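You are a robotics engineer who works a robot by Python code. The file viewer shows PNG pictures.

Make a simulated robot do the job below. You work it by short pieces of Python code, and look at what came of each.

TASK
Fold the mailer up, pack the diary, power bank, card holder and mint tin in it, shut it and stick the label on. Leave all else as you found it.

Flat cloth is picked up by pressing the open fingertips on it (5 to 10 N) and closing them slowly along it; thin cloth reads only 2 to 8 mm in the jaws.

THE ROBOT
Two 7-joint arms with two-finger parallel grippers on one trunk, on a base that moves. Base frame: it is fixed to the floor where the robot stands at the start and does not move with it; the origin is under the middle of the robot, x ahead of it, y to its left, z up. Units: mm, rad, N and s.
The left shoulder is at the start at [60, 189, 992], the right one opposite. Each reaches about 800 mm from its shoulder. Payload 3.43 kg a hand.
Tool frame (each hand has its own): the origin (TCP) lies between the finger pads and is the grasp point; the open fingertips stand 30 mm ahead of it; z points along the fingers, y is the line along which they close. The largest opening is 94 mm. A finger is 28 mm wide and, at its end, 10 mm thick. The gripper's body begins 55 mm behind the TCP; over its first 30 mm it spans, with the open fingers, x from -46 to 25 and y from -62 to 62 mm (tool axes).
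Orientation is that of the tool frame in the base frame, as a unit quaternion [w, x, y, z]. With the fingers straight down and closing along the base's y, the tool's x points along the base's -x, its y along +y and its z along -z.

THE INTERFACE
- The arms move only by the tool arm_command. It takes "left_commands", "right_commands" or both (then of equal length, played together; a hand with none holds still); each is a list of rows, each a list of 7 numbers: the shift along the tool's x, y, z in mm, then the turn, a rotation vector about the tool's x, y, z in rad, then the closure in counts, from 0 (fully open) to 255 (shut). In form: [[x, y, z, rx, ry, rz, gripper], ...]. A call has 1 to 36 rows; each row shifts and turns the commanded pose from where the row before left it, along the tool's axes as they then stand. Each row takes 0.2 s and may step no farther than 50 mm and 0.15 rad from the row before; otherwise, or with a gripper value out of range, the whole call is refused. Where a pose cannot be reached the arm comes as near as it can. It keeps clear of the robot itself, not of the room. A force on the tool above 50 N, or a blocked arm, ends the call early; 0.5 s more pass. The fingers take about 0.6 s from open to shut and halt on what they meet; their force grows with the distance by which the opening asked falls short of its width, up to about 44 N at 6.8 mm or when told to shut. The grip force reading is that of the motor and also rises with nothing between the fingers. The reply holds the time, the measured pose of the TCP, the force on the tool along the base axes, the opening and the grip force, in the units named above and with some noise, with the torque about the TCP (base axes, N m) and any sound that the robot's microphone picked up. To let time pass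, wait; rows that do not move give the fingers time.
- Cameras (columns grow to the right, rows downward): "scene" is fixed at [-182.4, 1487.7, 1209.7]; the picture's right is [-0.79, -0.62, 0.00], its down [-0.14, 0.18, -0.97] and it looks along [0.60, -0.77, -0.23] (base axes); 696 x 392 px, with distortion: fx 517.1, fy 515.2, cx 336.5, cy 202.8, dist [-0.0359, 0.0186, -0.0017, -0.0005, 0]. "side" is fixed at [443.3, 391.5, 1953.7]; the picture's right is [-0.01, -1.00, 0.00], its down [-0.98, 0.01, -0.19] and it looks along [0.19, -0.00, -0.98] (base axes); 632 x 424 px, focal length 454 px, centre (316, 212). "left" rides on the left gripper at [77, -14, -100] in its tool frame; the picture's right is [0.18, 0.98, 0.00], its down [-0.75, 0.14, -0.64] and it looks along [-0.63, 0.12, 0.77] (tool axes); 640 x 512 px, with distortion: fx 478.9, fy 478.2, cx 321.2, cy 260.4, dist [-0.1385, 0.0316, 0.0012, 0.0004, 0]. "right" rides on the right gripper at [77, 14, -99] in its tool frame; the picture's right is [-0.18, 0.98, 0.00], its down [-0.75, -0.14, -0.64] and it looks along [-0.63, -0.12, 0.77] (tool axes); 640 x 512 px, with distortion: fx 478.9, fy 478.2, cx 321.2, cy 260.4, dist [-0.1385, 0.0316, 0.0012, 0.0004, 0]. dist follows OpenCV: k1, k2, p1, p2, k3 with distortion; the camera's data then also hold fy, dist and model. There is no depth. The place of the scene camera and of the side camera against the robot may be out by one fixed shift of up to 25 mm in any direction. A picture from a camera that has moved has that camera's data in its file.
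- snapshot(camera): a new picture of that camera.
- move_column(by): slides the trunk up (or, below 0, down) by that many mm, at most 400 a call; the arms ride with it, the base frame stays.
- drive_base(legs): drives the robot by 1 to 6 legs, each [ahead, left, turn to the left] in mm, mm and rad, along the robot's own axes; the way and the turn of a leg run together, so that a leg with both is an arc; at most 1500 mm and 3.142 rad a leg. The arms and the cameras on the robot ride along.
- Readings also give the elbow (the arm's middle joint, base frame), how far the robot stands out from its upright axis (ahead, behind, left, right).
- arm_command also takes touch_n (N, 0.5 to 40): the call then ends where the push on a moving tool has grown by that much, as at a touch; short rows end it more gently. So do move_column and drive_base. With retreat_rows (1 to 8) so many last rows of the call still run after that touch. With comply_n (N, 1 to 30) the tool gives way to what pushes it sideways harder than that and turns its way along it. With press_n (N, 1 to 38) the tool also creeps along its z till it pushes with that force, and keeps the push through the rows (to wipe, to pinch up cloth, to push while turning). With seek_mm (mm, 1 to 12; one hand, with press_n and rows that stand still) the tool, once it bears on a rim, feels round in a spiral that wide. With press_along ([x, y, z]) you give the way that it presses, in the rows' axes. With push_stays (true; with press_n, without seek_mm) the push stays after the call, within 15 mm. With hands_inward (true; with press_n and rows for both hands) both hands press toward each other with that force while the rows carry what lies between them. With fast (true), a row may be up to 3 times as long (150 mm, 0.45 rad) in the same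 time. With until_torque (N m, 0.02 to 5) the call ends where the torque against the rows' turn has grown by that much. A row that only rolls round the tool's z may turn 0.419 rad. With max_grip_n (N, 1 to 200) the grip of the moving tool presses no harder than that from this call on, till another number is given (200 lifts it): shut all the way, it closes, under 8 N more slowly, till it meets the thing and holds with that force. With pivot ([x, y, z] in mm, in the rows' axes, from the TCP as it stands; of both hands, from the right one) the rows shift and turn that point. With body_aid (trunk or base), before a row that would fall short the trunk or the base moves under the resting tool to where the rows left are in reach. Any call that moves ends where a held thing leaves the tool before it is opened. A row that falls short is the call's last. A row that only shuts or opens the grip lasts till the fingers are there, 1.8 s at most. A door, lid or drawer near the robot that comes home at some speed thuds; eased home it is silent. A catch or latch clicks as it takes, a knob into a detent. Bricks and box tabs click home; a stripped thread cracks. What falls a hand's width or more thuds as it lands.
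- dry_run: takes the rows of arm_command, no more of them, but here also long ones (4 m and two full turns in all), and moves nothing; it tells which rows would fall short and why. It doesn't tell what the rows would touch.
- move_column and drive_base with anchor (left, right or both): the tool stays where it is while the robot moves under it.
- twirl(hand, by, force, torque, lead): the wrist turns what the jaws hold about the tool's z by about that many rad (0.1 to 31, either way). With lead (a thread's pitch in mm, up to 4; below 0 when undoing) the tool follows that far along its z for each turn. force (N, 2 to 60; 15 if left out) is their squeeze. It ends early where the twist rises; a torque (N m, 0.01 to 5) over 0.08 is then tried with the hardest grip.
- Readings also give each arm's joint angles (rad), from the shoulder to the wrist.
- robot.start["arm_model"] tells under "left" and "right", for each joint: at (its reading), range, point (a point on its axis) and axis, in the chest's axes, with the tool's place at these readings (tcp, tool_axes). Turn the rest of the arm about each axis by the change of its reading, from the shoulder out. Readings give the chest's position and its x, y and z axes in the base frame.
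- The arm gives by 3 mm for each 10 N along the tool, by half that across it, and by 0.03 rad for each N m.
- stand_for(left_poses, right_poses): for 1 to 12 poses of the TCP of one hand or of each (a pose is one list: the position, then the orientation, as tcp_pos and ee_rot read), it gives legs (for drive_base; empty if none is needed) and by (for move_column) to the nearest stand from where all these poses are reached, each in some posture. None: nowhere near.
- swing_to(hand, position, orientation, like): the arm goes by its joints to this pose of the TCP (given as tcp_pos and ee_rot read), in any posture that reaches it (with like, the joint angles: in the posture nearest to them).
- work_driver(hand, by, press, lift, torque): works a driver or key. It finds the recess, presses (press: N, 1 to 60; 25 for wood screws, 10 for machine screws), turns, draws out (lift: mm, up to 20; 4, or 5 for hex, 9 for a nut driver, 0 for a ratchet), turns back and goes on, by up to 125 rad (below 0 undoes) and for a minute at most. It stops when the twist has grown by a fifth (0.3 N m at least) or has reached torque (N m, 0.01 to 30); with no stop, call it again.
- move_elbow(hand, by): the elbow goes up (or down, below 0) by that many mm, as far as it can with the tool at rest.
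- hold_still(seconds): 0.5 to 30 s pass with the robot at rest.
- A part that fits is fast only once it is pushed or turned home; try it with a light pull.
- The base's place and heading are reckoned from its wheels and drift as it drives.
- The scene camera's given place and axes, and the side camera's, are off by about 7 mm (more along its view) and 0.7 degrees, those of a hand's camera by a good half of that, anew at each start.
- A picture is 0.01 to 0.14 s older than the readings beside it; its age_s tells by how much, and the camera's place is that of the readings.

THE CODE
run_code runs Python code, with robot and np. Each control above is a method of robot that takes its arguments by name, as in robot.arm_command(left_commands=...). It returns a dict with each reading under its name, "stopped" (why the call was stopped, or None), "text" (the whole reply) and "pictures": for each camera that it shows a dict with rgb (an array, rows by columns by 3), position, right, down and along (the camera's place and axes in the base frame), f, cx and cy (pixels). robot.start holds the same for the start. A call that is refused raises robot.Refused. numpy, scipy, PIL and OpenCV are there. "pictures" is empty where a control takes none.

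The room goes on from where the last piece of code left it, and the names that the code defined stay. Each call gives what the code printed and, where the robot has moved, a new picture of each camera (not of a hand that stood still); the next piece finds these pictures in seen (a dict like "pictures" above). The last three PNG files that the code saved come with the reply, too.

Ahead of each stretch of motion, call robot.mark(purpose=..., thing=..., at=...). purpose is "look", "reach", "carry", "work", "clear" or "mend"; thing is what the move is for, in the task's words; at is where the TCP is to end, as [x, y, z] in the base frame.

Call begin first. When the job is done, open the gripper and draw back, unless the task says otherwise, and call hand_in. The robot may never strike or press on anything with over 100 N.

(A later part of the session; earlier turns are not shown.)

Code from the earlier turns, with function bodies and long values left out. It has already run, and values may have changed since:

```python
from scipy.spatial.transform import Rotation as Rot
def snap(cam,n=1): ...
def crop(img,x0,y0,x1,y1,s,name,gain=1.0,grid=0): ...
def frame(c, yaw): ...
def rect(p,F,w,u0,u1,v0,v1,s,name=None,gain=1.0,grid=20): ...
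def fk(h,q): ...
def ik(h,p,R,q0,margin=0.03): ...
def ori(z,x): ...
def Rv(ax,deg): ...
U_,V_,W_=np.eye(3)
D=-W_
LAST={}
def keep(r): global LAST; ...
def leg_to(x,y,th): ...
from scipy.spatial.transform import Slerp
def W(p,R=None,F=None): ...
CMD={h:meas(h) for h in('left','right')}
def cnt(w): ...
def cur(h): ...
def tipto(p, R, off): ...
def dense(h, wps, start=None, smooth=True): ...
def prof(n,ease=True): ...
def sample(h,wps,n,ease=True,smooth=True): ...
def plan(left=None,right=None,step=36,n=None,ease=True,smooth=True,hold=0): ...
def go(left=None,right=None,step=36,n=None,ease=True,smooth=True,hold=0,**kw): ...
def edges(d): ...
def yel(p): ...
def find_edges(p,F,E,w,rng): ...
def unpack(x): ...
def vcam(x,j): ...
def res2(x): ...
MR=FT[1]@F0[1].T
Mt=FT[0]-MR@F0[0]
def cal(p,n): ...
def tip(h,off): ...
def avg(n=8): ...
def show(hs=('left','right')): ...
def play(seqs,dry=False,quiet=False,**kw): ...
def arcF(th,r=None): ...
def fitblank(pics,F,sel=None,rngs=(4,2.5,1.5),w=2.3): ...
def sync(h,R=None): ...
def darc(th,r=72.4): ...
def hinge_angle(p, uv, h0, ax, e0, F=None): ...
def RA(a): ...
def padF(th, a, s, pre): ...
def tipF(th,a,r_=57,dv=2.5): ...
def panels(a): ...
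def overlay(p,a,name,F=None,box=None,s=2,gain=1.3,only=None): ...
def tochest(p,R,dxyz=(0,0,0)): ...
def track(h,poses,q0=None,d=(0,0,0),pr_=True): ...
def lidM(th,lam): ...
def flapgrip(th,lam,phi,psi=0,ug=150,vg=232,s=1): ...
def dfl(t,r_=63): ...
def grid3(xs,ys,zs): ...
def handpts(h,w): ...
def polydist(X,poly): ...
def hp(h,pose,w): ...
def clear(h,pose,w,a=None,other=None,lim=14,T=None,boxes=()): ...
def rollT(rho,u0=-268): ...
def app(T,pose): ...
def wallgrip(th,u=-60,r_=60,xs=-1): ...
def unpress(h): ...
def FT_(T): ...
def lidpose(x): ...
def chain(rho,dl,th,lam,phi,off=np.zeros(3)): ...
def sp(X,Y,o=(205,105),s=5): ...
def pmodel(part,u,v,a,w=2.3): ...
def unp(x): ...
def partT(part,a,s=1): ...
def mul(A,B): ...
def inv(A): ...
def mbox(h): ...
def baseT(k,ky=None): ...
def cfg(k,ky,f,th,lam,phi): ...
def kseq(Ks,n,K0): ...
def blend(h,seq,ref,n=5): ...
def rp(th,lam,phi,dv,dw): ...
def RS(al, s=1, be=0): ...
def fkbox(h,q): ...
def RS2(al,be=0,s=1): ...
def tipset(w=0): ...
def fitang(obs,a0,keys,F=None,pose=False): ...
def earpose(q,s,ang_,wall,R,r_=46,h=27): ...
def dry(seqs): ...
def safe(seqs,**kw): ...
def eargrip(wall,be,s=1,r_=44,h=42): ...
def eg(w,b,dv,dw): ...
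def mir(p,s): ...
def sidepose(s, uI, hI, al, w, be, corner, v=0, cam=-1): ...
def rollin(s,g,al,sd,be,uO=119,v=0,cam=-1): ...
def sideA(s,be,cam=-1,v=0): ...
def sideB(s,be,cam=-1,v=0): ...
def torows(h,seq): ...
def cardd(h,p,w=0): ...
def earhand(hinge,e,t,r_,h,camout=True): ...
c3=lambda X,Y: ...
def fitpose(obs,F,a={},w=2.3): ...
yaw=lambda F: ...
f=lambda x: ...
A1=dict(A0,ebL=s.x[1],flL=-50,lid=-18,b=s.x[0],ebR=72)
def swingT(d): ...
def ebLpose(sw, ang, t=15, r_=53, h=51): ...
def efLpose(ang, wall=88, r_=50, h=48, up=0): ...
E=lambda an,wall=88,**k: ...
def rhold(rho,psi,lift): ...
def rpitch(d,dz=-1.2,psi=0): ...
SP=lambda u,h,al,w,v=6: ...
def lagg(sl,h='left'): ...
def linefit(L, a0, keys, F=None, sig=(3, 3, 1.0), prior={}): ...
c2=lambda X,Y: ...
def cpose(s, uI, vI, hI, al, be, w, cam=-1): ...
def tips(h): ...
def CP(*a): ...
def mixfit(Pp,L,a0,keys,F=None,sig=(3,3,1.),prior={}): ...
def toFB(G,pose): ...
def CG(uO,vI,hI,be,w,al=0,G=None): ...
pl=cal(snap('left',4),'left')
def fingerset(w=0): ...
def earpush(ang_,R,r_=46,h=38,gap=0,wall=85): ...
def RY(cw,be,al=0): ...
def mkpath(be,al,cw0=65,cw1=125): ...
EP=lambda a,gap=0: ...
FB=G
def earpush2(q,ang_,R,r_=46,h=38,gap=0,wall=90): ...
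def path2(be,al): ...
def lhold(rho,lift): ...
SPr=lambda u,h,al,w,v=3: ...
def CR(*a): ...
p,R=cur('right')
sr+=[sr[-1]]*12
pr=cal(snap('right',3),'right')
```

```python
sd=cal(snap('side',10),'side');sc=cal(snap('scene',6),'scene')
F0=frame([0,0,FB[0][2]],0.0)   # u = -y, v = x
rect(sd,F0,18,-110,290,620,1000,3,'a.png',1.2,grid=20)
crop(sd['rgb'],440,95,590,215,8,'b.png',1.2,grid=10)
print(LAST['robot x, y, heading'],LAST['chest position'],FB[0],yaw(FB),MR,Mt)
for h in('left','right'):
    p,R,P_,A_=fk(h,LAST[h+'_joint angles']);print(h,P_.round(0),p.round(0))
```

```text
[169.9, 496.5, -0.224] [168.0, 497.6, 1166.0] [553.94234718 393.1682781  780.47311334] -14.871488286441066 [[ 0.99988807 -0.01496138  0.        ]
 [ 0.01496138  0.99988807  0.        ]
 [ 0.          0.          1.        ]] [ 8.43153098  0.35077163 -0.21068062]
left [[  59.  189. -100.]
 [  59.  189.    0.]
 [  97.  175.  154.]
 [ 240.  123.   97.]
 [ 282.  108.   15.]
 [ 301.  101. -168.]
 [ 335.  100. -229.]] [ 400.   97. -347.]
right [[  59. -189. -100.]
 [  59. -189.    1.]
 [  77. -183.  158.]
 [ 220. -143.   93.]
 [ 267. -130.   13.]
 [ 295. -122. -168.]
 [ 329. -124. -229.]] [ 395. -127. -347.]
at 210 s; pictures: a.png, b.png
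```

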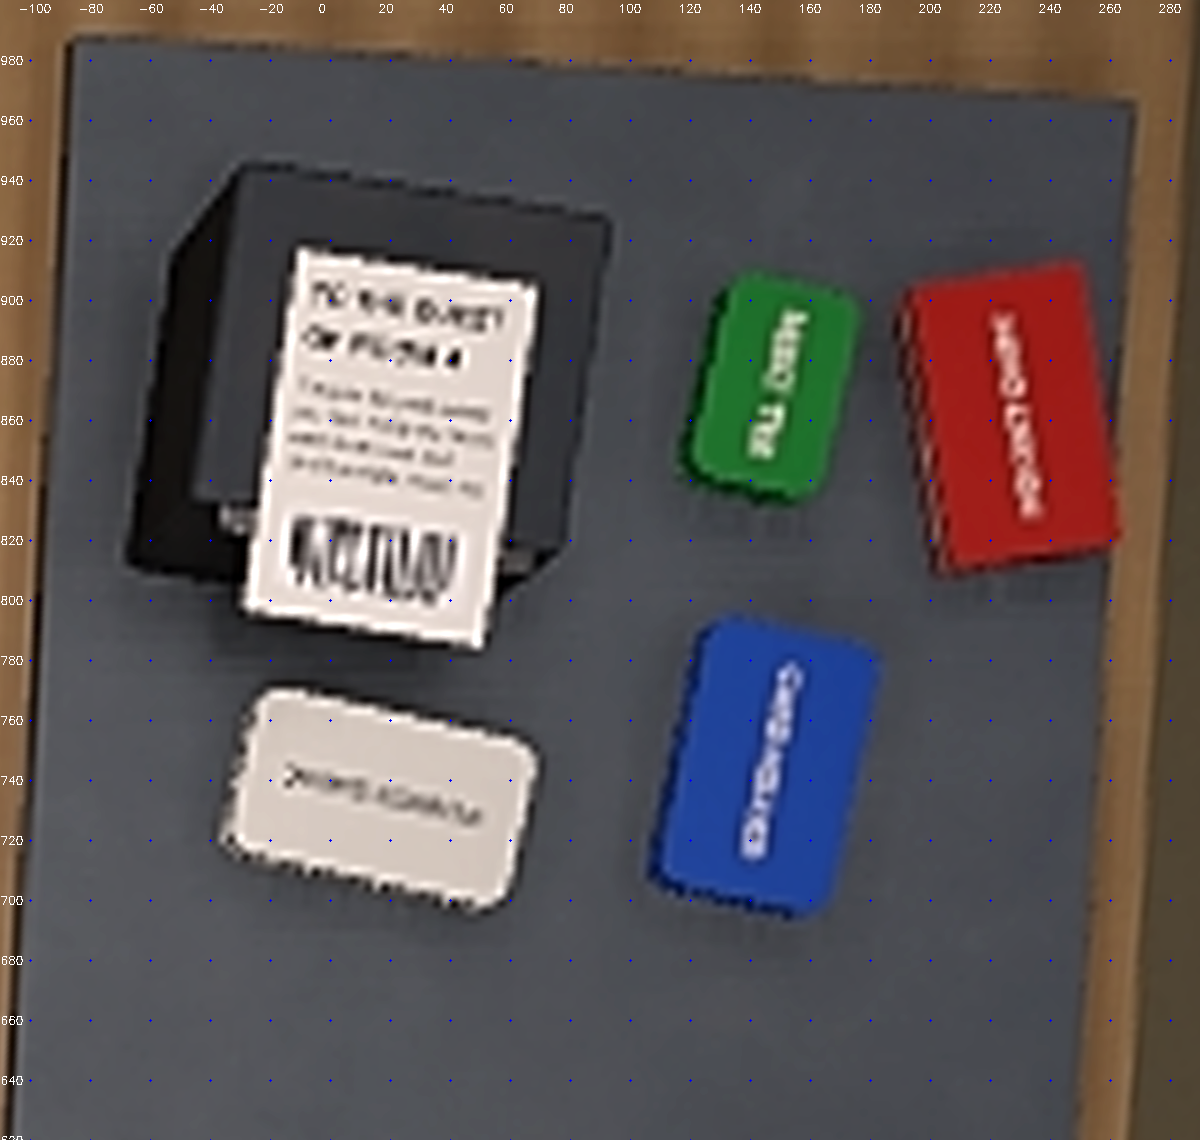

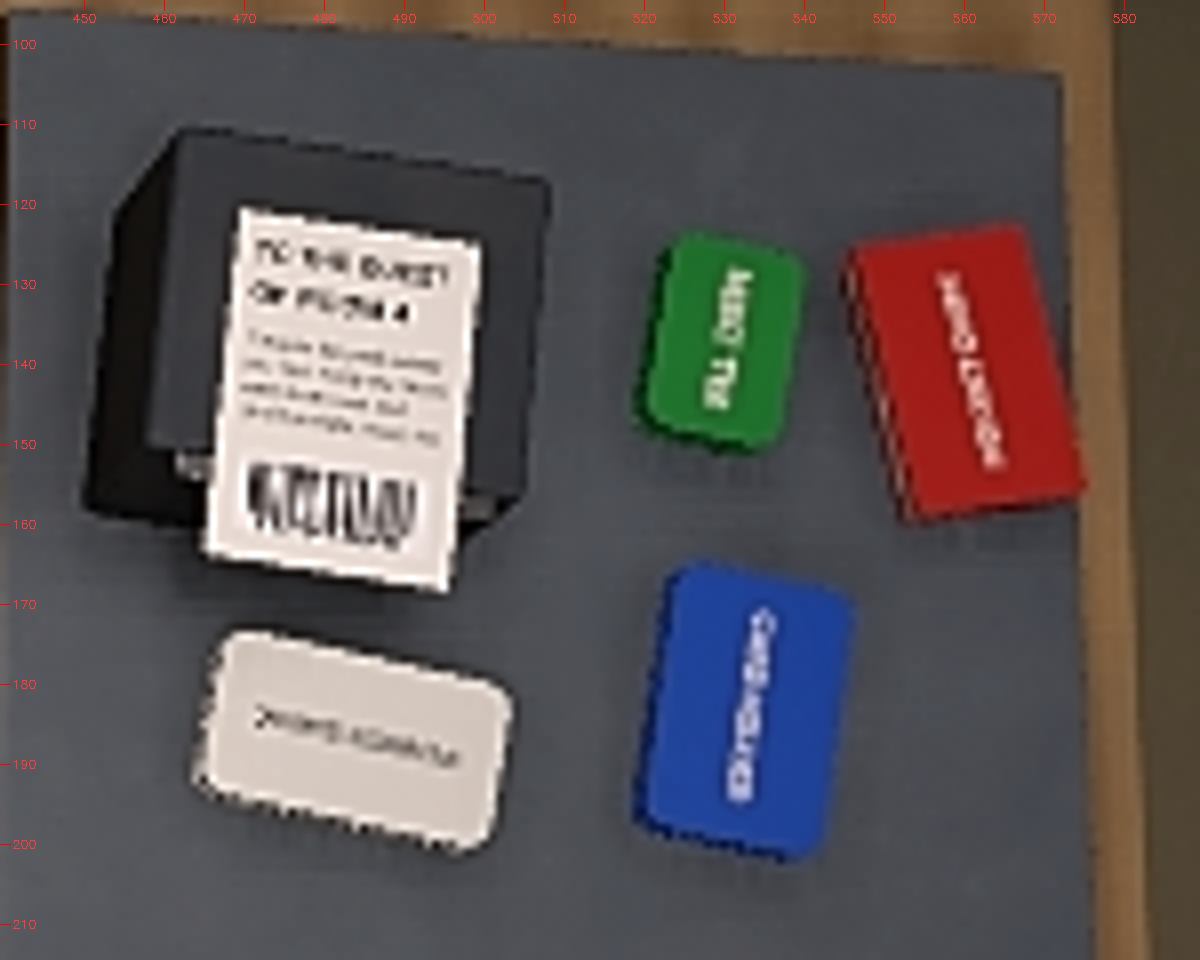

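```python
ZT=FB[0][2]
def Rz(d): return Rv([0,0,1],d)
def reach(h,p,R,st,q0s=None):
    x,y,th,z=st;C=Rz(th);pc=C.T@(np.array(p,float)-[x,y,z]);Rc=C.T@R
    best=(None,1e9)
    for q0 in q0s or [[0,.6,.6,1.5,0,-.4,0],[0,.6,.6,1.5,-1.5,-.4,1.5],[0,.6,.6,1.5,1.5,-.4,-1.5]]:
        q,e=ik(h,pc,Rc,np.array(q0,float),margin=.08)
        if e<best[1]: best=(q,e)
        if e<.5: break
    return best
def down(hd,be=0,al=0):
    # fingers down, camera toward the robot, closing across the heading hd; leaning toward the robot by be
    return frame([0,0,0],np.radians(hd))[1]@RS(al,1,be)
tests={'diary':([858-10,-225,ZT+40],down(9,20)),'tin':([870-10,-144,ZT+40],down(-11,20)),'card':([742,-144,ZT+40],down(-11,10)),'bank':([727,-55,ZT+38],down(79,25)),
 'label':([752,17,ZT+84],frame([0,0,0],np.radians(-9))[1]@ori(V_,W_))}
for st in[(200,200,0,1120),(200,150,0,1120),(200,150,10,1120),(200,100,0,1120),(200,100,10,1120),(200,150,0,1080),(180,200,0,1080),(180,150,-10,1080),(200,250,0,1080)]:
    print(st,{k:round(reach('right',p,R,st)[1]) for k,(p,R) in tests.items()},'L label',round(reach('left',*tests['label'],st)[1]))
```

```text
(200, 200, 0, 1120) {'diary': 0, 'tin': 0, 'card': 0, 'bank': 0, 'label': 27} L label 0
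(200, 150, 0, 1120) {'diary': 0, 'tin': 0, 'card': 0, 'bank': 0, 'label': 17} L label 0
(200, 150, 10, 1120) {'diary': 0, 'tin': 0, 'card': 0, 'bank': 0, 'label': 14} L label 0
(200, 100, 0, 1120) {'diary': 0, 'tin': 0, 'card': 0, 'bank': 0, 'label': 4} L label 0
(200, 100, 10, 1120) {'diary': 0, 'tin': 0, 'card': 0, 'bank': 0, 'label': 13} L label 0
(200, 150, 0, 1080) {'diary': 0, 'tin': 0, 'card': 0, 'bank': 0, 'label': 16} L label 0
(180, 200, 0, 1080) {'diary': 6, 'tin': 0, 'card': 0, 'bank': 0, 'label': 22} L label 0
(180, 150, -10, 1080) {'diary': 12, 'tin': 3, 'card': 0, 'bank': 0, 'label': 1} L label 0
(200, 250, 0, 1080) {'diary': 10, 'tin': 0, 'card': 0, 'bank': 0, 'label': 36} L label 0
at 210 s; pictures: none, as the robot has not moved
```

```python
def lidfr(lam,b=89):
    l=np.radians(lam);b=np.radians(b)
    return np.array([0,73.6+72.7*np.cos(b),1.15+72.7*np.sin(b)]),np.array([0,-np.cos(l),np.sin(l)]),np.array([0,-np.sin(l),-np.cos(l)])
def flappose(s,lam,phi,t=75,sT=110,dT=40,back=0,b=89):
    H,S,Dn=lidfr(lam,b);f=np.radians(phi);t=np.radians(t);e=s*U_*np.cos(f)+Dn*np.sin(f)
    z=-S*np.sin(t)-e*np.cos(t)
    return H+s*105*U_+S*sT+e*dT-back*z,ori(z,e)
def tf(F,pose): return W(pose[0],pose[1],F=F)
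def labelpose(c,hd,yawd,pitch,side):
    # hand pointing along heading hd+yawd, nose down by pitch, closing vertically; camera to the side
    B=frame([0,0,0],np.radians(hd+yawd))[1];return np.array(c,float),B@Rv(-U_,pitch)@ori(V_,side*U_)
for st,bx in[((200,200,0,1160),(685,255,0)),((200,200,0,1120),(685,255,0)),((190,220,0,1140),(680,255,0)),((200,210,5,1140),(685,255,5))]:
    Fb=frame([bx[0],bx[1],ZT],np.radians(bx[2]));print(st,bx)
    for h,s,f0 in(('right',1,10),('left',-1,-50)):
        P_=[flappose(s,112,f0,back=70),flappose(s,112,f0),flappose(s,105,40),flappose(s,100,95),flappose(s,70,95),flappose(s,38,92)]
        q=None;o=[]
        for p in P_:
            q,e=reach(h,*tf(Fb,p),st,None if q is None else [q]);o.append(round(e))
        print(' ',h,o,q.round(2))
    print('  goods',{k:round(reach('right',p,R,st)[1]) for k,(p,R) in tests.items() if k!='label'})
    for h in('right','left'):
        for yd in((0,30,50) if h=='right' else (0,-30,-50)):
            print('  label',h,yd,[(round(reach(h,*labelpose([755,17,ZT+84],-9,yd,0,sd_),st)[1]),round(reach(h,*labelpose(W([18,-60,88],F=Fb),bx[2],yd,8,sd_),st)[1])) for sd_ in(1,-1)])
```

```text
(200, 200, 0, 1160) (685, 255, 0)
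  right [28, 17, 51, 59, 0, 30] [-0.62  0.17  1.58  1.16 -2.35  0.88  2.92]
  left [103, 79, 23, 42, 0, 49] [-0.26  0.07  1.58  1.35 -2.7   0.88  2.92]
  goods {'diary': 0, 'tin': 0, 'card': 0, 'bank': 0}
  label right 0 [(0, 0), (0, 0)]
  label right 30 [(0, 0), (0, 0)]
  label right 50 [(0, 0), (0, 0)]
  label left 0 [(0, 0), (0, 0)]
  label left -30 [(0, 0), (0, 0)]
  label left -50 [(0, 0), (0, 0)]
(200, 200, 0, 1120) (685, 255, 0)
  right [30, 16, 50, 65, 0, 21] [-0.61 -0.    1.58  1.3  -2.37  0.88  2.92]
  left [105, 78, 26, 47, 0, 40] [-0.26 -0.11  1.58  1.48 -2.7   0.88  2.92]
  goods {'diary': 0, 'tin': 0, 'card': 0, 'bank': 0}
  label right 0 [(0, 0), (0, 0)]
  label right 30 [(0, 0), (0, 0)]
  label right 50 [(0, 0), (0, 0)]
  label left 0 [(0, 0), (0, 0)]
  label left -30 [(0, 0), (0, 0)]
  label left -50 [(0, 0), (0, 0)]
(190, 220, 0, 1140) (680, 255, 0)
  right [33, 19, 49, 59, 0, 28] [-0.55  0.07  1.58  1.26 -2.42  0.88  2.92]
  left [105, 79, 24, 47, 0, 41] [-0.33  0.01  1.58  1.38 -2.63  0.88  2.92]
  goods {'diary': 10, 'tin': 0, 'card': 0, 'bank': 0}
  label right 0 [(0, 0), (0, 0)]
  label right 30 [(0, 0), (0, 0)]
  label right 50 [(0, 0), (0, 0)]
  label left 0 [(0, 0), (0, 0)]
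  label left -30 [(0, 0), (0, 0)]
  label left -50 [(0, 0), (0, 0)]
(200, 210, 5, 1140) (685, 255, 5)
  right [33, 21, 53, 134, 216, 304] [-0.04  1.96 -0.37  0.11 -2.78 -1.31  2.92]
  left [101, 75, 22, 51, 0, 36] [-0.45  0.02  1.58  1.34 -2.51  0.88  2.92]
  goods {'diary': 0, 'tin': 0, 'card': 0, 'bank': 0}
  label right 0 [(0, 0), (0, 0)]
  label right 30 [(0, 0), (0, 0)]
  label right 50 [(0, 0), (0, 0)]
  label left 0 [(0, 0), (0, 0)]
  label left -30 [(0, 0), (0, 0)]
  label left -50 [(0, 0), (0, 0)]
at 210 s; pictures: none, as the robot has not moved
```

```python
def chain(h,Fb,P_,st,q0=None,n=3):
    q=None;o=[];qs=[]
    for i,p in enumerate(P_):
        if q is None: q,e=reach(h,*tf(Fb,p),st,q0 or [[0,.4,1.0,1.5,.3,-.6,0]])
        else:
            for t in np.linspace(0,1,n+1)[1:]:
                a=P_[i-1];R=Slerp([0,1],Rot.from_matrix([a[1],p[1]]))(t).as_matrix()
                q,e=reach(h,*tf(Fb,(a[0]+(p[0]-a[0])*t,R)),st,[q])
        o.append(round(e));qs.append(q)
    return o,qs
for ah in(420,450,480):
  for t in(75,62):
    st=(200,200,0,1160);Fb=frame([200+ah,245,ZT],0)
    for h,s,f0 in(('right',1,10),('left',-1,-50)):
        P_=[flappose(s,40,92,t),flappose(s,50,92,t),flappose(s,70,95,t),flappose(s,88,95,t),flappose(s,88,40,t),flappose(s,90,f0,t),flappose(s,90,f0,t,back=60),flappose(s,100,f0,t,back=60),flappose(s,112,f0,t,back=60),flappose(s,112,f0,t)]
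        o,qs=chain(h,Fb,P_,st);print(ah,t,h,o,qs[0].round(1),qs[5].round(1))
```

```text
420 75 right [0, 0, 0, 0, 0, 0, 0, 17, 63, 43] [-0.8  0.4  1.3  1.6  0.7 -1.3  0.2] [-0.1  0.9 -0.3  1.9  0.5  0.6 -1.7]
420 75 left [0, 0, 0, 0, 0, 21, 40, 78, 122, 99] [-0.3  0.3  1.5  1.7  0.3 -1.4  0.1] [ 0.   1.  -0.2  1.6  0.2  0.9 -2.6]
420 62 right [0, 0, 0, 0, 0, 0, 0, 15, 57, 38] [-0.8  0.5  1.4  1.5  0.8 -1.5  0.2] [ 0.   0.2  1.3  0.9  0.7  0.9 -1.9]
420 62 left [0, 0, 0, 0, 0, 18, 23, 29, 72, 44] [-0.3  0.5  1.6  1.5  0.3 -1.7  0.2] [ 0.1  1.2 -0.2  1.2 -2.8 -1.3  0.4]
450 75 right [0, 0, 0, 0, 0, 0, 0, 27, 73, 54] [-0.7  0.4  1.3  1.6  0.6 -1.2  0.1] [-0.1  1.  -0.3  1.8  0.4  0.6 -1.7]
450 75 left [0, 0, 0, 0, 0, 32, 50, 89, 133, 111] [-0.2  0.3  1.4  1.6  0.2 -1.4  0.1] [ 0.   1.  -0.2  1.5  0.2  0.9 -2.6]
450 62 right [0, 0, 0, 0, 0, 0, 0, 24, 66, 48] [-0.7  0.6  1.4  1.4  0.7 -1.5  0.2] [ 0.   0.4  1.   0.9  0.7  0.9 -1.9]
450 62 left [0, 0, 0, 0, 0, 19, 17, 47, 93, 64] [-0.3  0.5  1.5  1.4  0.3 -1.6  0.1] [ 0.1  1.3 -0.2  0.9 -2.8 -1.5  0.5]
480 75 right [0, 0, 0, 0, 0, 0, 0, 37, 84, 65] [-0.6  0.4  1.2  1.5  0.6 -1.2  0.1] [-0.1  1.  -0.3  1.6  0.4  0.7 -1.6]
480 75 left [0, 0, 0, 3, 0, 43, 60, 99, 145, 123] [-0.2  0.4  1.3  1.6  0.2 -1.3  0.1] [ 0.   1.1 -0.2  1.4  0.2  0.9 -2.6]
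480 62 right [0, 0, 0, 0, 0, 0, 0, 33, 76, 59] [-0.6  0.6  1.3  1.4  0.6 -1.5  0.1] [ 0.   0.6  0.6  1.1  0.7  0.8 -1.9]
480 62 left [0, 0, 0, 0, 0, 77, 98, 135, 178, 155] [-0.2  0.5  1.4  1.4  0.2 -1.6  0.1] [ 0.1  1.1 -0.2  1.5  0.3  0.9 -2.7]
at 210 s; pictures: none, as the robot has not moved
```

```python
A1.update(oR=90,sR=90,iR=90,oL=90,sL=90,iL=90,ebR=90,efR=90,ebL=90,efL=90,f=88,b=89,lid=-22,flL=-50,flR=10)
overlay(sd,A1,'a.png',box=(260,140,440,310),s=5)
overlay(sc,A1,'b.png',box=(290,120,470,280),s=5)
def flappush(s,lam,phi,R,r_=45,sC=58,gap=0,b=89):
    # shut fingers pushing on the flap's outer face with their nearest tip corner
    H,S,Dn=lidfr(lam,b);f=np.radians(phi);e=s*U_*np.cos(f)+Dn*np.sin(f);n=s*U_*np.sin(f)-Dn*np.cos(f)
    yi=-np.sign(R[0,1]*s)*10
    P0=H+s*105*U_+S*sC+e*r_+n*(1.15+gap)
    return P0-R@np.array([14,yi,30.]),R,255
def Aat(lam,**k): return dict(A1,lid=180-89-lam,**k)
for al,be in[(55,10),(50,15),(45,15)]:
    R=RS(al,-1,be);H,S,Dn=lidfr(113)
    for c in[(-190,55,-66),(-160,55,-66),(-128,55,-66),(-128,55,-60)]:
        P0=H+c[0]*U_+c[1]*S+c[2]*Dn;p=(P0-R@np.array([14,-np.sign(-R[0,1])*10,30.]),R)
        Fb=frame([655,255,ZT],0)
        print(al,be,c,p[0].round(0),clear('left',p,0,A1,None,lim=12),'card',cardd('left',p),'reach now',round(reach('left',*tf(FB,p),(170,497,-12.9,1165))[1]),'later',round(reach('left',*tf(Fb,p),(200,200,0,1140))[1]))
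```

```text
55 10 (-190, 55, -66) [-220.  169.  110.] [] card 0 reach now 0 later 16
55 10 (-160, 55, -66) [-190.  169.  110.] [] card 1 reach now 0 later 7
55 10 (-128, 55, -66) [-158.  169.  110.] ['f-/flL 8'] card 4 reach now 0 later 0
55 10 (-128, 55, -60) [-158.  164.  112.] ['f-/flL 2'] card 1 reach now 0 later 0
50 15 (-190, 55, -66) [-219.  168.  114.] [] card 0 reach now 0 later 0
50 15 (-160, 55, -66) [-189.  168.  114.] [] card 0 reach now 0 later 0
50 15 (-128, 55, -66) [-157.  168.  114.] ['f-/flL 4'] card 9 reach now 0 later 0
50 15 (-128, 55, -60) [-157.  162.  116.] ['f+/flL 11', 'f-/flL 1'] card 13 reach now 0 later 0
45 15 (-190, 55, -66) [-218.  167.  116.] [] card 1 reach now 0 later 0
45 15 (-160, 55, -66) [-188.  167.  116.] [] card 1 reach now 0 later 0
45 15 (-128, 55, -66) [-156.  167.  116.] ['f-/flL 2'] card 18 reach now 0 later 0
45 15 (-128, 55, -60) [-156.  161.  118.] ['f+/flL 9', 'f-/flL 2'] card 22 reach now 0 later 0
at 210 s; pictures: a.png, b.png
```

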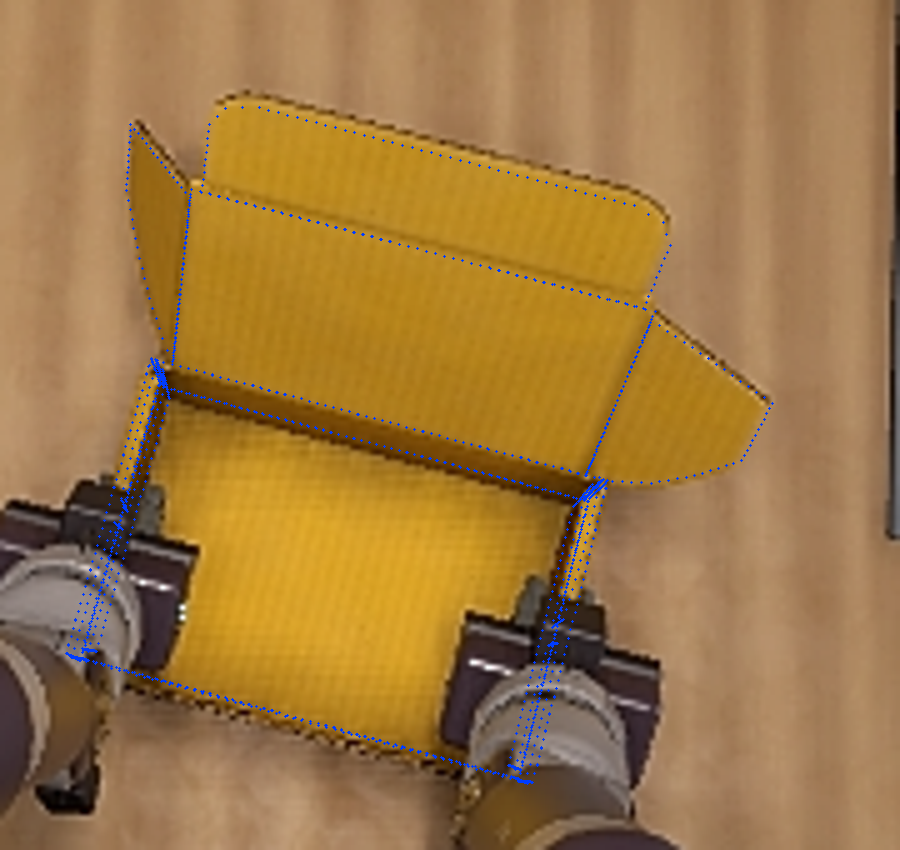

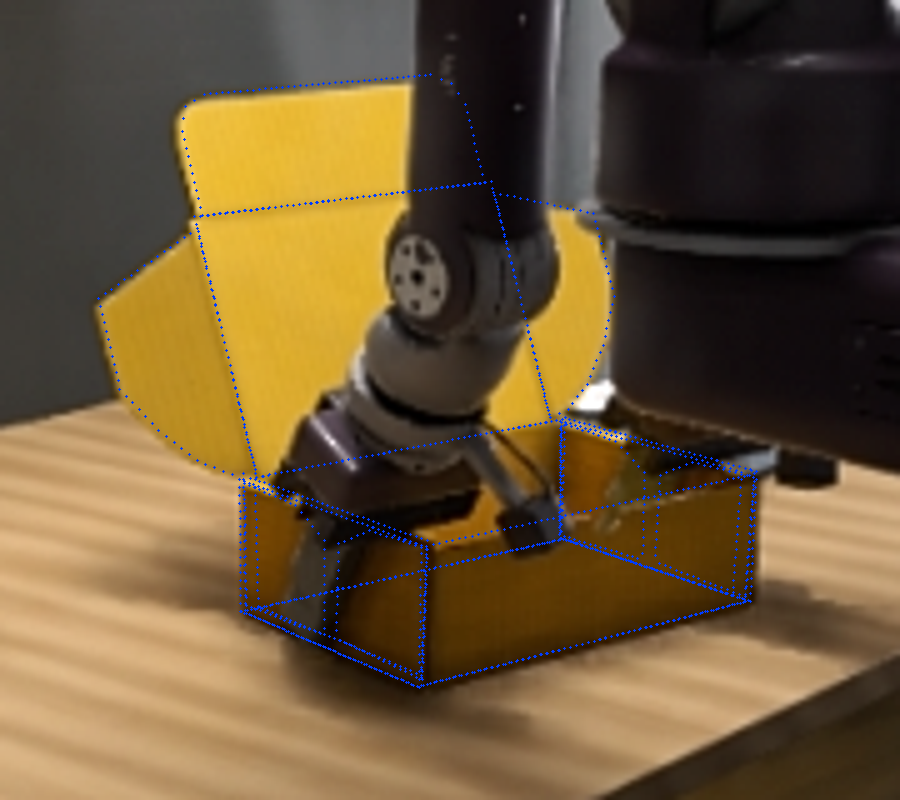

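```python
mL,mR=mbox('left'),mbox('right')
# true commanded poses after the presses
p,R=cur('left');CMD['left']=W(p+[0.6,-1.8,-3.9],Rv(U_,1.2)@R)
unpress('right');p,R=CMD['right'];CMD['right']=(p,Rot.from_rotvec(-0.03*np.array(LAST['right_wrist_torque'])).as_matrix()@R)
print(cur('left')[0],cur('right')[0],mL[0],mR[0])
tL=(mL[0]+[0,0,21],Rv(U_,1.0)@mL[1],255);tR=(mR[0]+[0,0,21],Rv(U_,1.0)@mR[1],255)
seq=plan(left=[tL],right=[tR],n=4)
robot.mark(purpose='carry',thing='mailer',at=W(tR[0]).tolist())
r=safe(seq,max_grip_n=20)
leg=leg_to(200,200,0.0);print(leg)
```

```text
[-112.2585656    -3.5668931    34.22688666] [110.76693878   2.77202122  29.24440448] [-112.87984419   -3.63492608   36.32688666] [111.91583105   0.39426654  38.32688666]
None | time: 211.0
left tcp [-114.6   -2.2   57.9] off [-1.7  1.4  0.6] [ 0.2  0.1 -0.4] F [ 4.4  0.6 -1.7] T [-0.14  0.03  0.04] w 13.2 g 20.3
right tcp [111.8  -0.   57.2] off [-0.1 -0.4 -2.1] [-0.4  0.2 -0.1] F [-3.8  0.1  0.5] T [ 0.12  0.2  -0.08] w 13.6 g 20.3
[63.1932364898073, -291.9875781686659, 0.224]
at 211 s; pictures: scene, right, left, side
```

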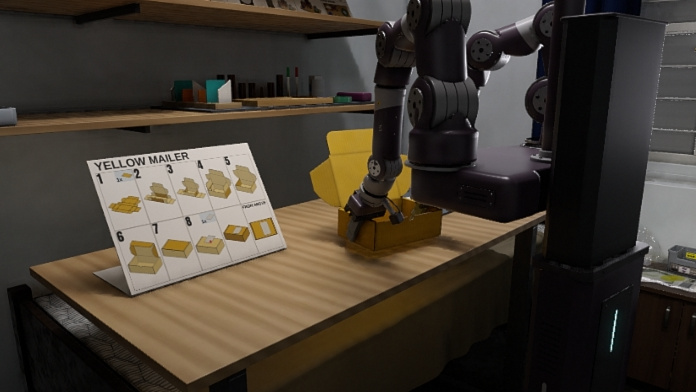

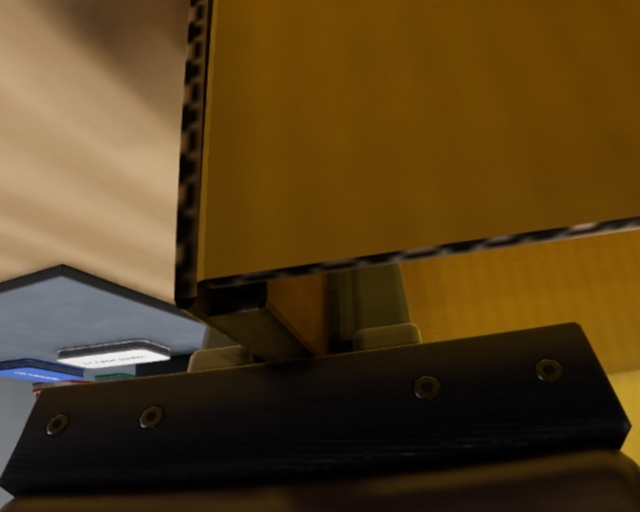

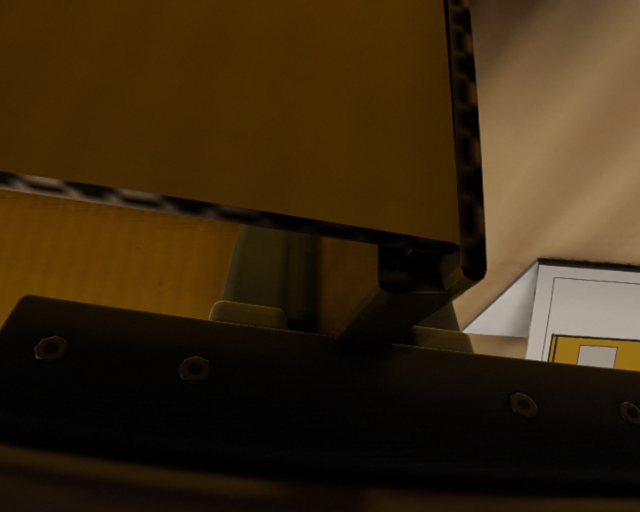

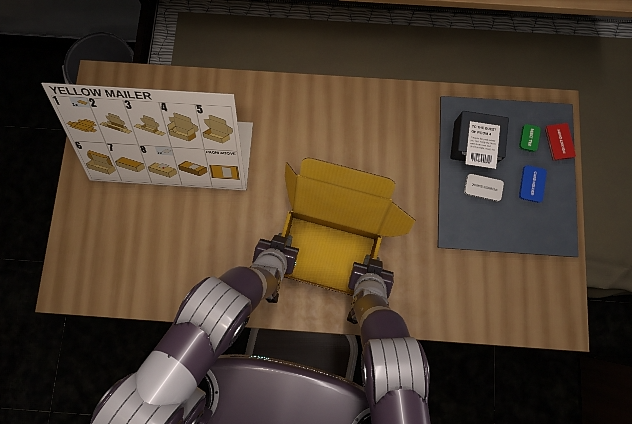

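```python
def drive(x,y,th,**kw):
    x0,y0,t0=LAST['robot x, y, heading'];leg=leg_to(x,y,th)
    r=keep(robot.drive_base(legs=[leg],**kw));x1,y1,t1=LAST['robot x, y, heading'];R=Rz(np.degrees(t1-t0))
    T=(R,np.array([x1,y1,0])-R@[x0,y0,0])
    for h in CMD: CMD[h]=(R@CMD[h][0]+T[1],R@CMD[h][1])
    print(r['stopped'],LAST['robot x, y, heading'],LAST['time'],[l for l in r['text'].split('\n') if 'heard' in l]);return T
robot.mark(purpose='carry',thing='mailer',at=[590.,60.,float(ZT+57)])
Td=drive(195,185,0.0)
FB_prev=FB;FB=(Td[0]@FB[0]+Td[1],Td[0]@FB[1]);print(FB[0],yaw(FB));show()
```

```text
None [193.8, 178.8, -0.001] 213.5 []
[591.20741256 162.86281182 780.47311334] -2.0945294550237086
left tcp [-115.    -0.2   56.8] off [-2.1  3.4 -0.5] [ 0.3  0.1 -0.4] F [ 3.3 -0.1 -1.1] T [-0.13  0.12  0.02] w 13.2 g 20.2
right tcp [112.    2.5  56.5] off [ 0.1  2.1 -2.8] [-0.4  0.4 -0.1] F [-3.4 -0.   0.6] T [ 0.17  0.21 -0.02] w 13.6 g 20.3
at 214 s; pictures: scene, right, left, side
```

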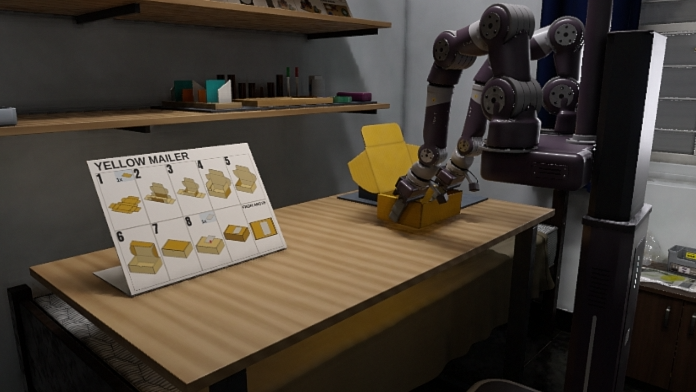

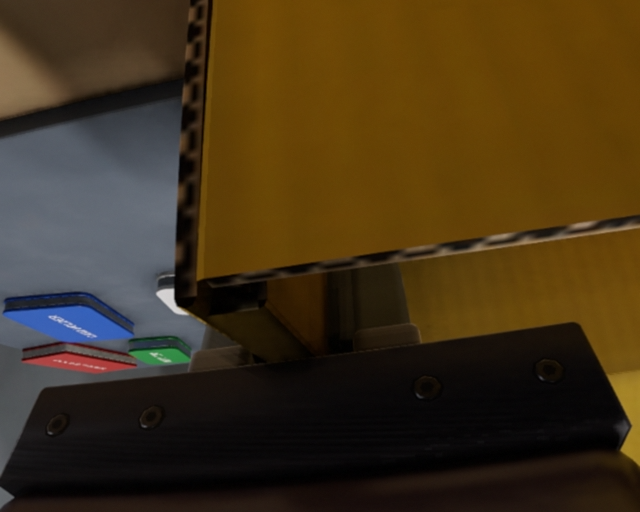

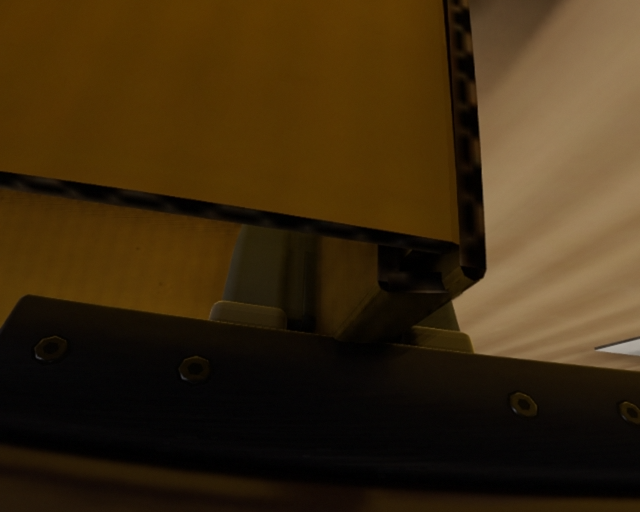

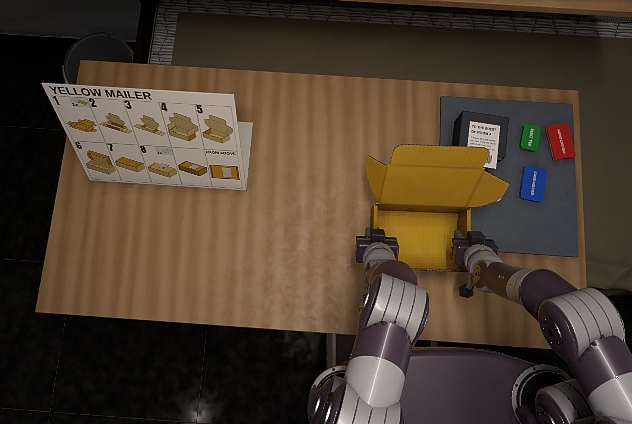

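```python
Fn=frame([640,258,ZT],np.radians(yaw(FB)))
dv_=FB[1].T@(Fn[0]-FB[0]);print(dv_)
cl,cr=cur('left'),cur('right')
wl=[(cl[0]+dv_*.8+[0,0,-3],cl[1]),(cl[0]+dv_+[0,0,-12],cl[1]),(cl[0]+dv_+[0,0,-20],cl[1])]
wr=[(cr[0]+dv_*.8+[0,0,-3],cr[1]),(cr[0]+dv_+[0,0,-12],cr[1]),(cr[0]+dv_+[0,0,-21],cr[1])]
seq=plan(left=wl,right=wr,n=9)
robot.mark(purpose='carry',thing='mailer',at=W(wr[-1][0]).tolist())
r=safe(seq);FB=Fn;show()
sd=cal(snap('side',8),'side');sc=cal(snap('scene',6),'scene')
overlay(sd,A1,'a.png',box=(320,110,500,280),s=5)
overlay(sc,A1,'b.png',box=(300,110,480,250),s=6)
```

```text
[-96.85691169  45.28288664   0.        ]
None | time: 215.6
left tcp [-211.9   45.6   39.3] off [-2.2  3.9  2. ] [-0.  -0.  -0.5] F [-0.1 -0.   5. ] T [-0.36 -0.05 -0.01] w 13.2 g 20.3
right tcp [13.9 48.1 40.5] off [-1.1  2.5  2.2] [-0.9  0.3  0. ] F [1.7 2.9 6.2] T [-0.49  0.    0.02] w 13.6 g 20.5
left tcp [-115.1    0.3   39.3] off [-2.2  3.9  2. ] [-0.  -0.  -0.5] F [-0.1 -0.   5. ] T [-0.36 -0.05 -0.01] w 13.2 g 20.3
right tcp [110.8   2.9  40.5] off [-1.1  2.5  2.2] [-0.9  0.3  0. ] F [1.7 2.9 6.2] T [-0.49  0.    0.02] w 13.6 g 20.5
at 216 s; pictures: scene, right, left, side, a.png, b.png
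```

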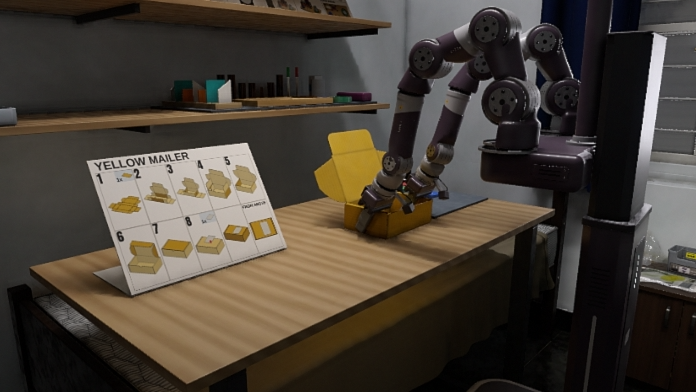

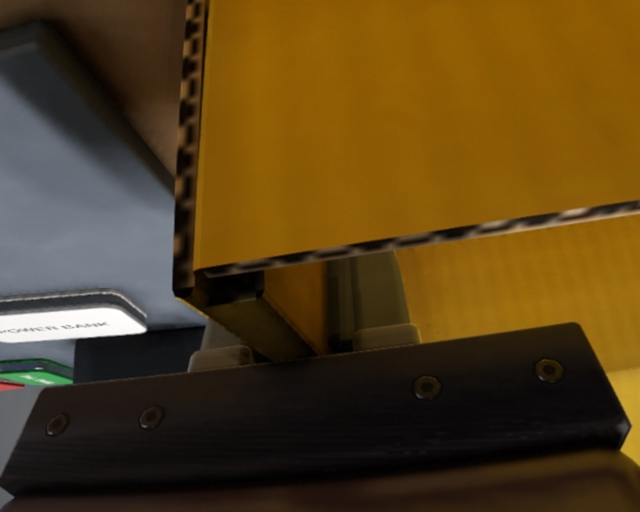

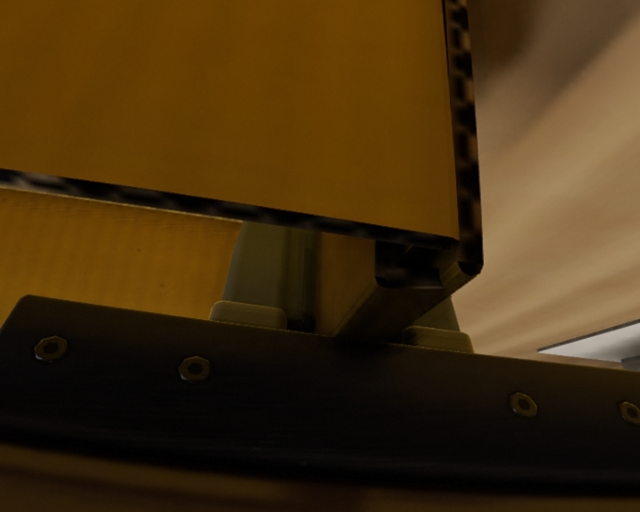

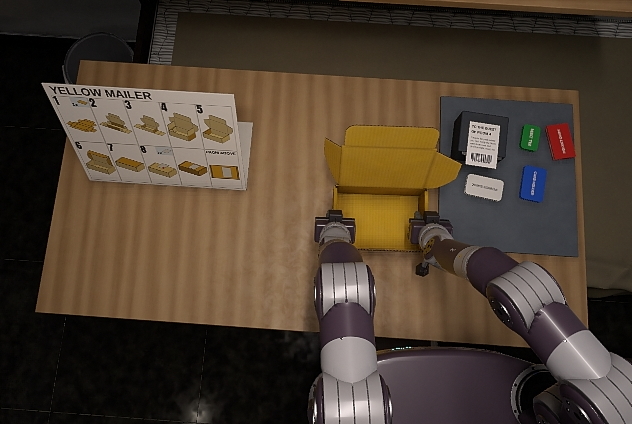

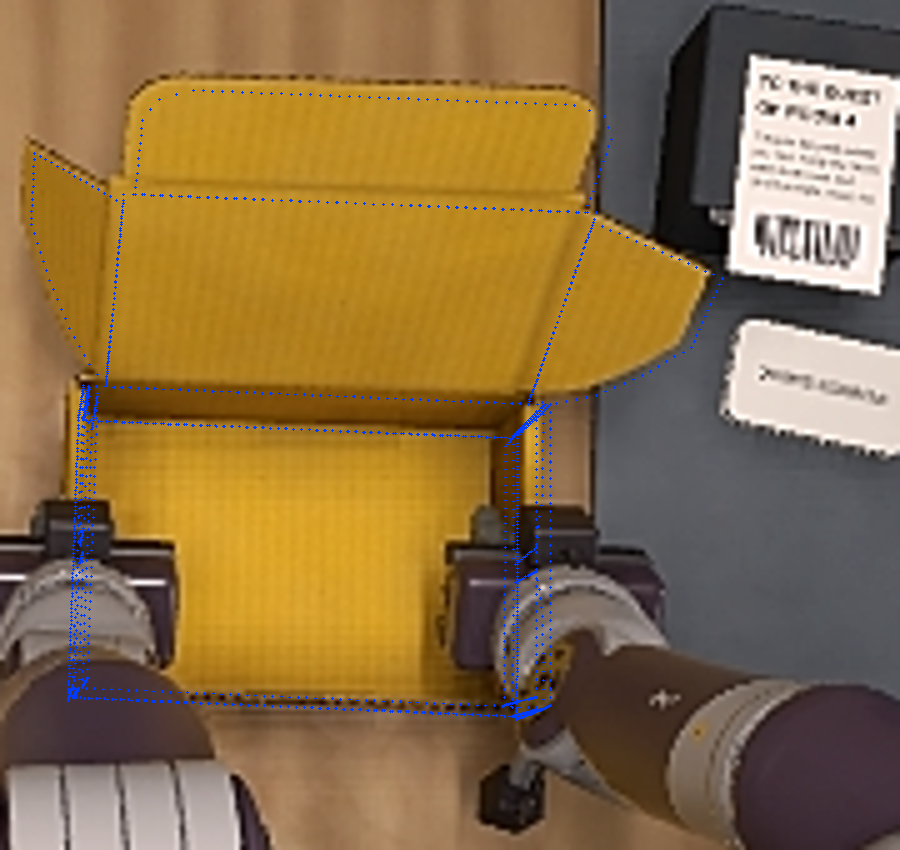

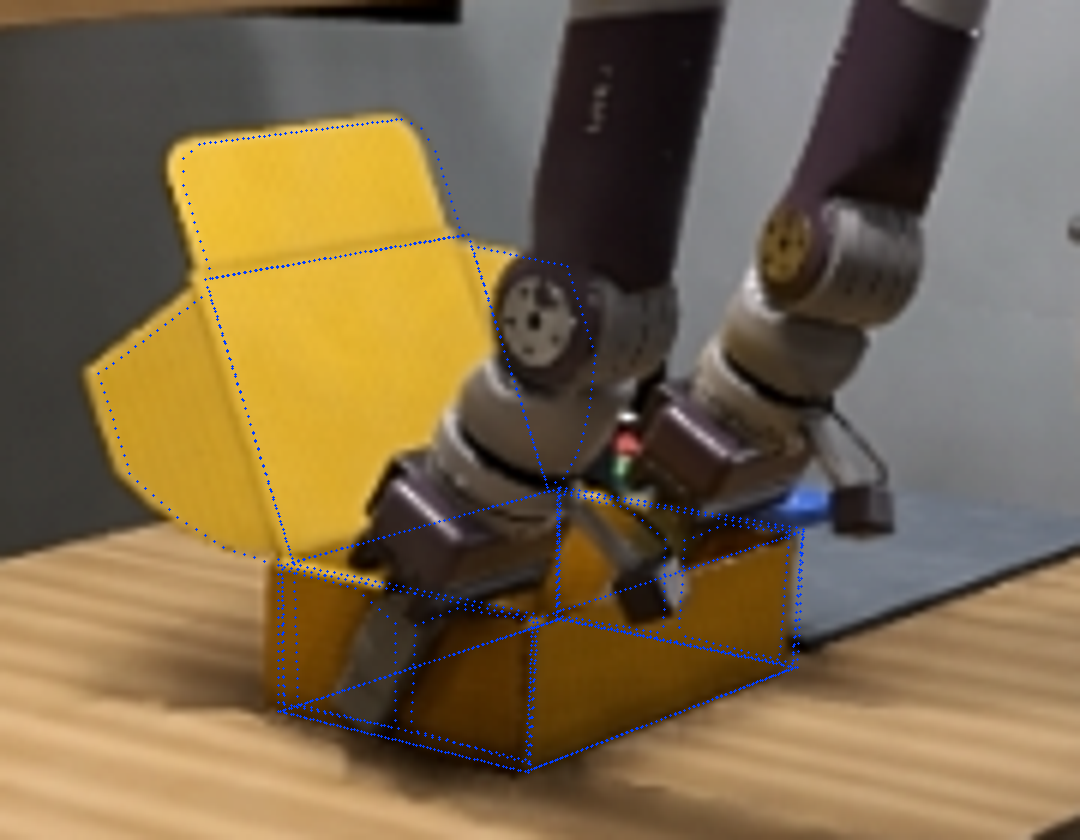

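```python
FB=frame(W([-1.8,3.2,0]),np.radians(yaw(FB)));Mt=Mt+np.array([0,-2.5,0]);A1.update(lid=-23)
sync('left');p0,R0=cur('left');RP=RS(50,-1,15)
def lidpt(lam,u,s_,d,b=89): H,S,Dn=lidfr(lam,b);return H+u*U_+s_*S+d*Dn
def cornerpose(s,P0,R): return P0-R@np.array([14,-np.sign(R[0,1]*s)*10,30.]),R,255
st=cornerpose(-1,lidpt(114,-130,55,-68),RP)
wl=[(p0-R0[:,2]*45,R0,cnt(32)),(p0-R0[:,2]*88+[-4,0,0],R0,cnt(30)),(np.array([-180,15,148.]),RS(24,-1,23),cnt(12)),(np.array([-228,118,136.]),RS(44,-1,16),255),(st[0]+[-45,0,3],RP,255),st]
sl=[(p0,R0,cnt(32))]+plan(left=wl,step=40)['left'];print(len(sl))
for p in sl[2:]:
    c=clear('left',p[:2],94*(1-p[2]/255),A1,('right',mbox('right'),13),lim=10)
    if c or cardd('left',p)<60: print(p[0].round(0),c,cardd('left',p))
robot.mark(purpose='reach',thing='mailer: left lid flap',at=W(st[0]).tolist())
r=safe({'left':sl},max_grip_n=200);show(['right']);print(LAST['left_joint angles'])
sd=cal(snap('side',6),'side');pl=cal(snap('left',4),'left')
overlay(sd,A1,'a.png',box=(290,110,500,280),s=5)
overlay(pl,A1,'b.png',s=2)
```

```text
14
[-114.  -23.   74.] ['f-/sL 9', 'f-/iL 9'] 242
[-117.  -45.  111.] ['f-/sL 8', 'f-/iL 8'] 255
[-227.  106.  138.] [] 52
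[-222.  146.  126.] [] 19
[-201.  170.  114.] [] 14
[-176.  170.  112.] [] 15
[-159.  170.  111.] ['f-/flL 7'] 21
DRY 14 left hand would fall short: row 12 (row 12: the arm is stretched; short by 12.0 mm and 0.017 rad; another posture of the arm reaches the last pose; with body_aid the robot looks for a place from which the rows are in reach)
Traceback (most recent call last):
  File "code141", line 12, in <module>
    r=safe({'left':sl},max_grip_n=200);show(['right']);print(LAST['left_joint angles'])
  File "code61", line 10, in safe
    assert dry(seqs),'falls short'
           ~~~^^^^^^
AssertionError: falls short
at 216 s; pictures: scene, side
```

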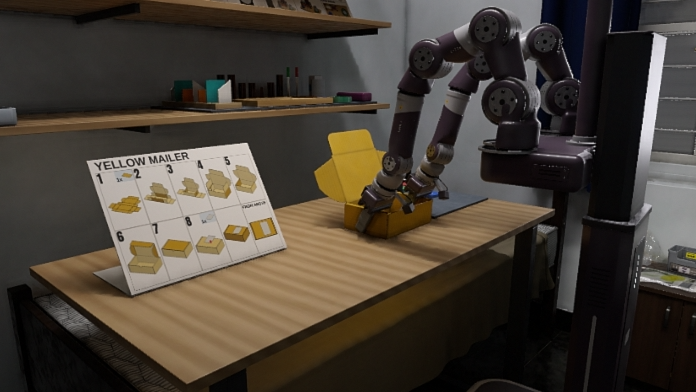

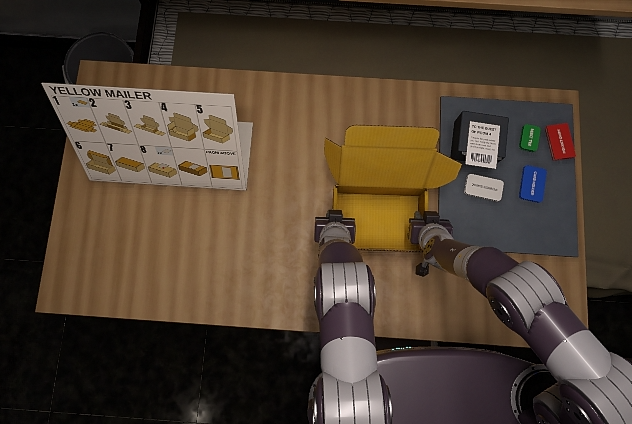

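```python
for al,be in[(40,20),(35,20),(35,25),(30,20),(40,28)]:
    RP=RS(al,-1,be)
    for d in range(-50,-100,-2):
        st=cornerpose(-1,lidpt(114,-133,48,d),RP)
        H_=hp('left',st[:2],0);dist=min(polydist(X,panels(A1)['flL']).min() for X in H_.values())
        if dist>6: break
    wl=[(p0-R0[:,2]*45,R0,cnt(32)),(p0-R0[:,2]*92+[-4,0,0],R0,cnt(30)),(np.array([-172,15,146.]),RS(al*.6,-1,24),cnt(12)),(np.array([-205,112,128.]),RS(al-2,-1,be),255),(st[0]+[-28,-2,2],RP,255),st]
    sl=[(p0,R0,cnt(32))]+plan(left=wl,step=36)['left']
    print(al,be,d,st[0].round(0),len(sl),dry({'left':sl}),min(cardd('left',p) for p in sl),[c for p in sl[4:] for c in clear('left',p[:2],94*(1-p[2]/255),A1,None,lim=12)])
```

```text
40 20 -74 [-160.  169.  108.] 15 True 48 ['f-/flL 7']
35 20 -76 [-158.  171.  109.] 15 True 58 ['f-/flL 6']
35 25 -78 [-158.  170.  109.] 15 True 61 ['f-/flL 6']
30 20 -80 [-157.  173.  110.] 14 True 67 ['f-/flL 6']
40 28 -76 [-160.  168.  108.] 15 True 55 ['f-/flL 7']
at 216 s; pictures: scene, side
```

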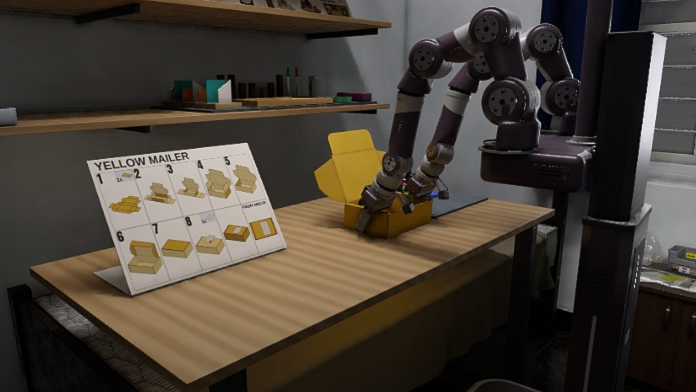

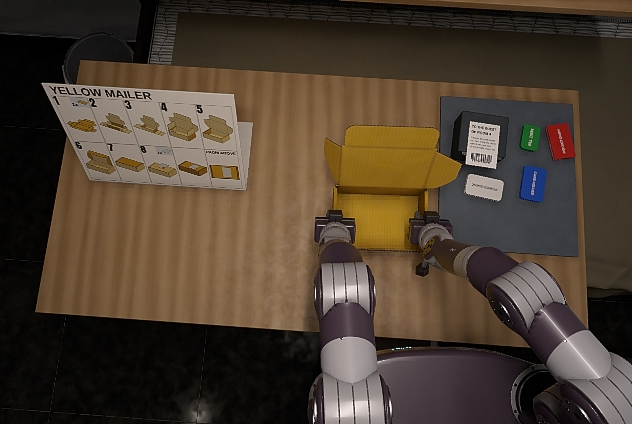

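```python
al,be=40,20;RP=RS(al,-1,be);st=cornerpose(-1,lidpt(114,-133,48,-75),RP)
wl=[(p0-R0[:,2]*45,R0,cnt(32)),(p0-R0[:,2]*92+[-4,0,0],R0,cnt(30)),(np.array([-172,15,146.]),RS(al*.6,-1,24),cnt(12)),(np.array([-205,112,128.]),RS(al-2,-1,be),255),(st[0]+[-28,-2,2],RP,255),st]
sl=[(p0,R0,cnt(32))]+plan(left=wl,step=36)['left']
robot.mark(purpose='reach',thing='mailer: left lid flap',at=W(st[0]).tolist())
r=safe({'left':sl});show(['right']);print(LAST['left_joint angles'])
sd=cal(snap('side',6),'side');pl=cal(snap('left',4),'left')
overlay(sd,A1,'a.png',box=(290,110,500,280),s=5)
overlay(pl,A1,'b.png',s=2)
```

```text
None | time: 219.8
left tcp [-160.2  170.7  108.3] off [-0.2  0.3  0.8] [0.5 0.3 0.1] F [ 0.1 -1.2  0.2] T [0.02 0.04 0.03] w 0.0 g 33.7
right tcp [111.5  -0.5  39.5] off [-2.2  2.3  1.2] [-1.5  0.4  0.1] F [ 0.4 -0.9  6.7] T [-0.58  0.04  0.  ] w 13.5 g 20.3
[0.332, 1.382, -0.03, 0.953, -2.217, -1.047, 2.068]
at 220 s; pictures: scene, left, side, a.png, b.png
```

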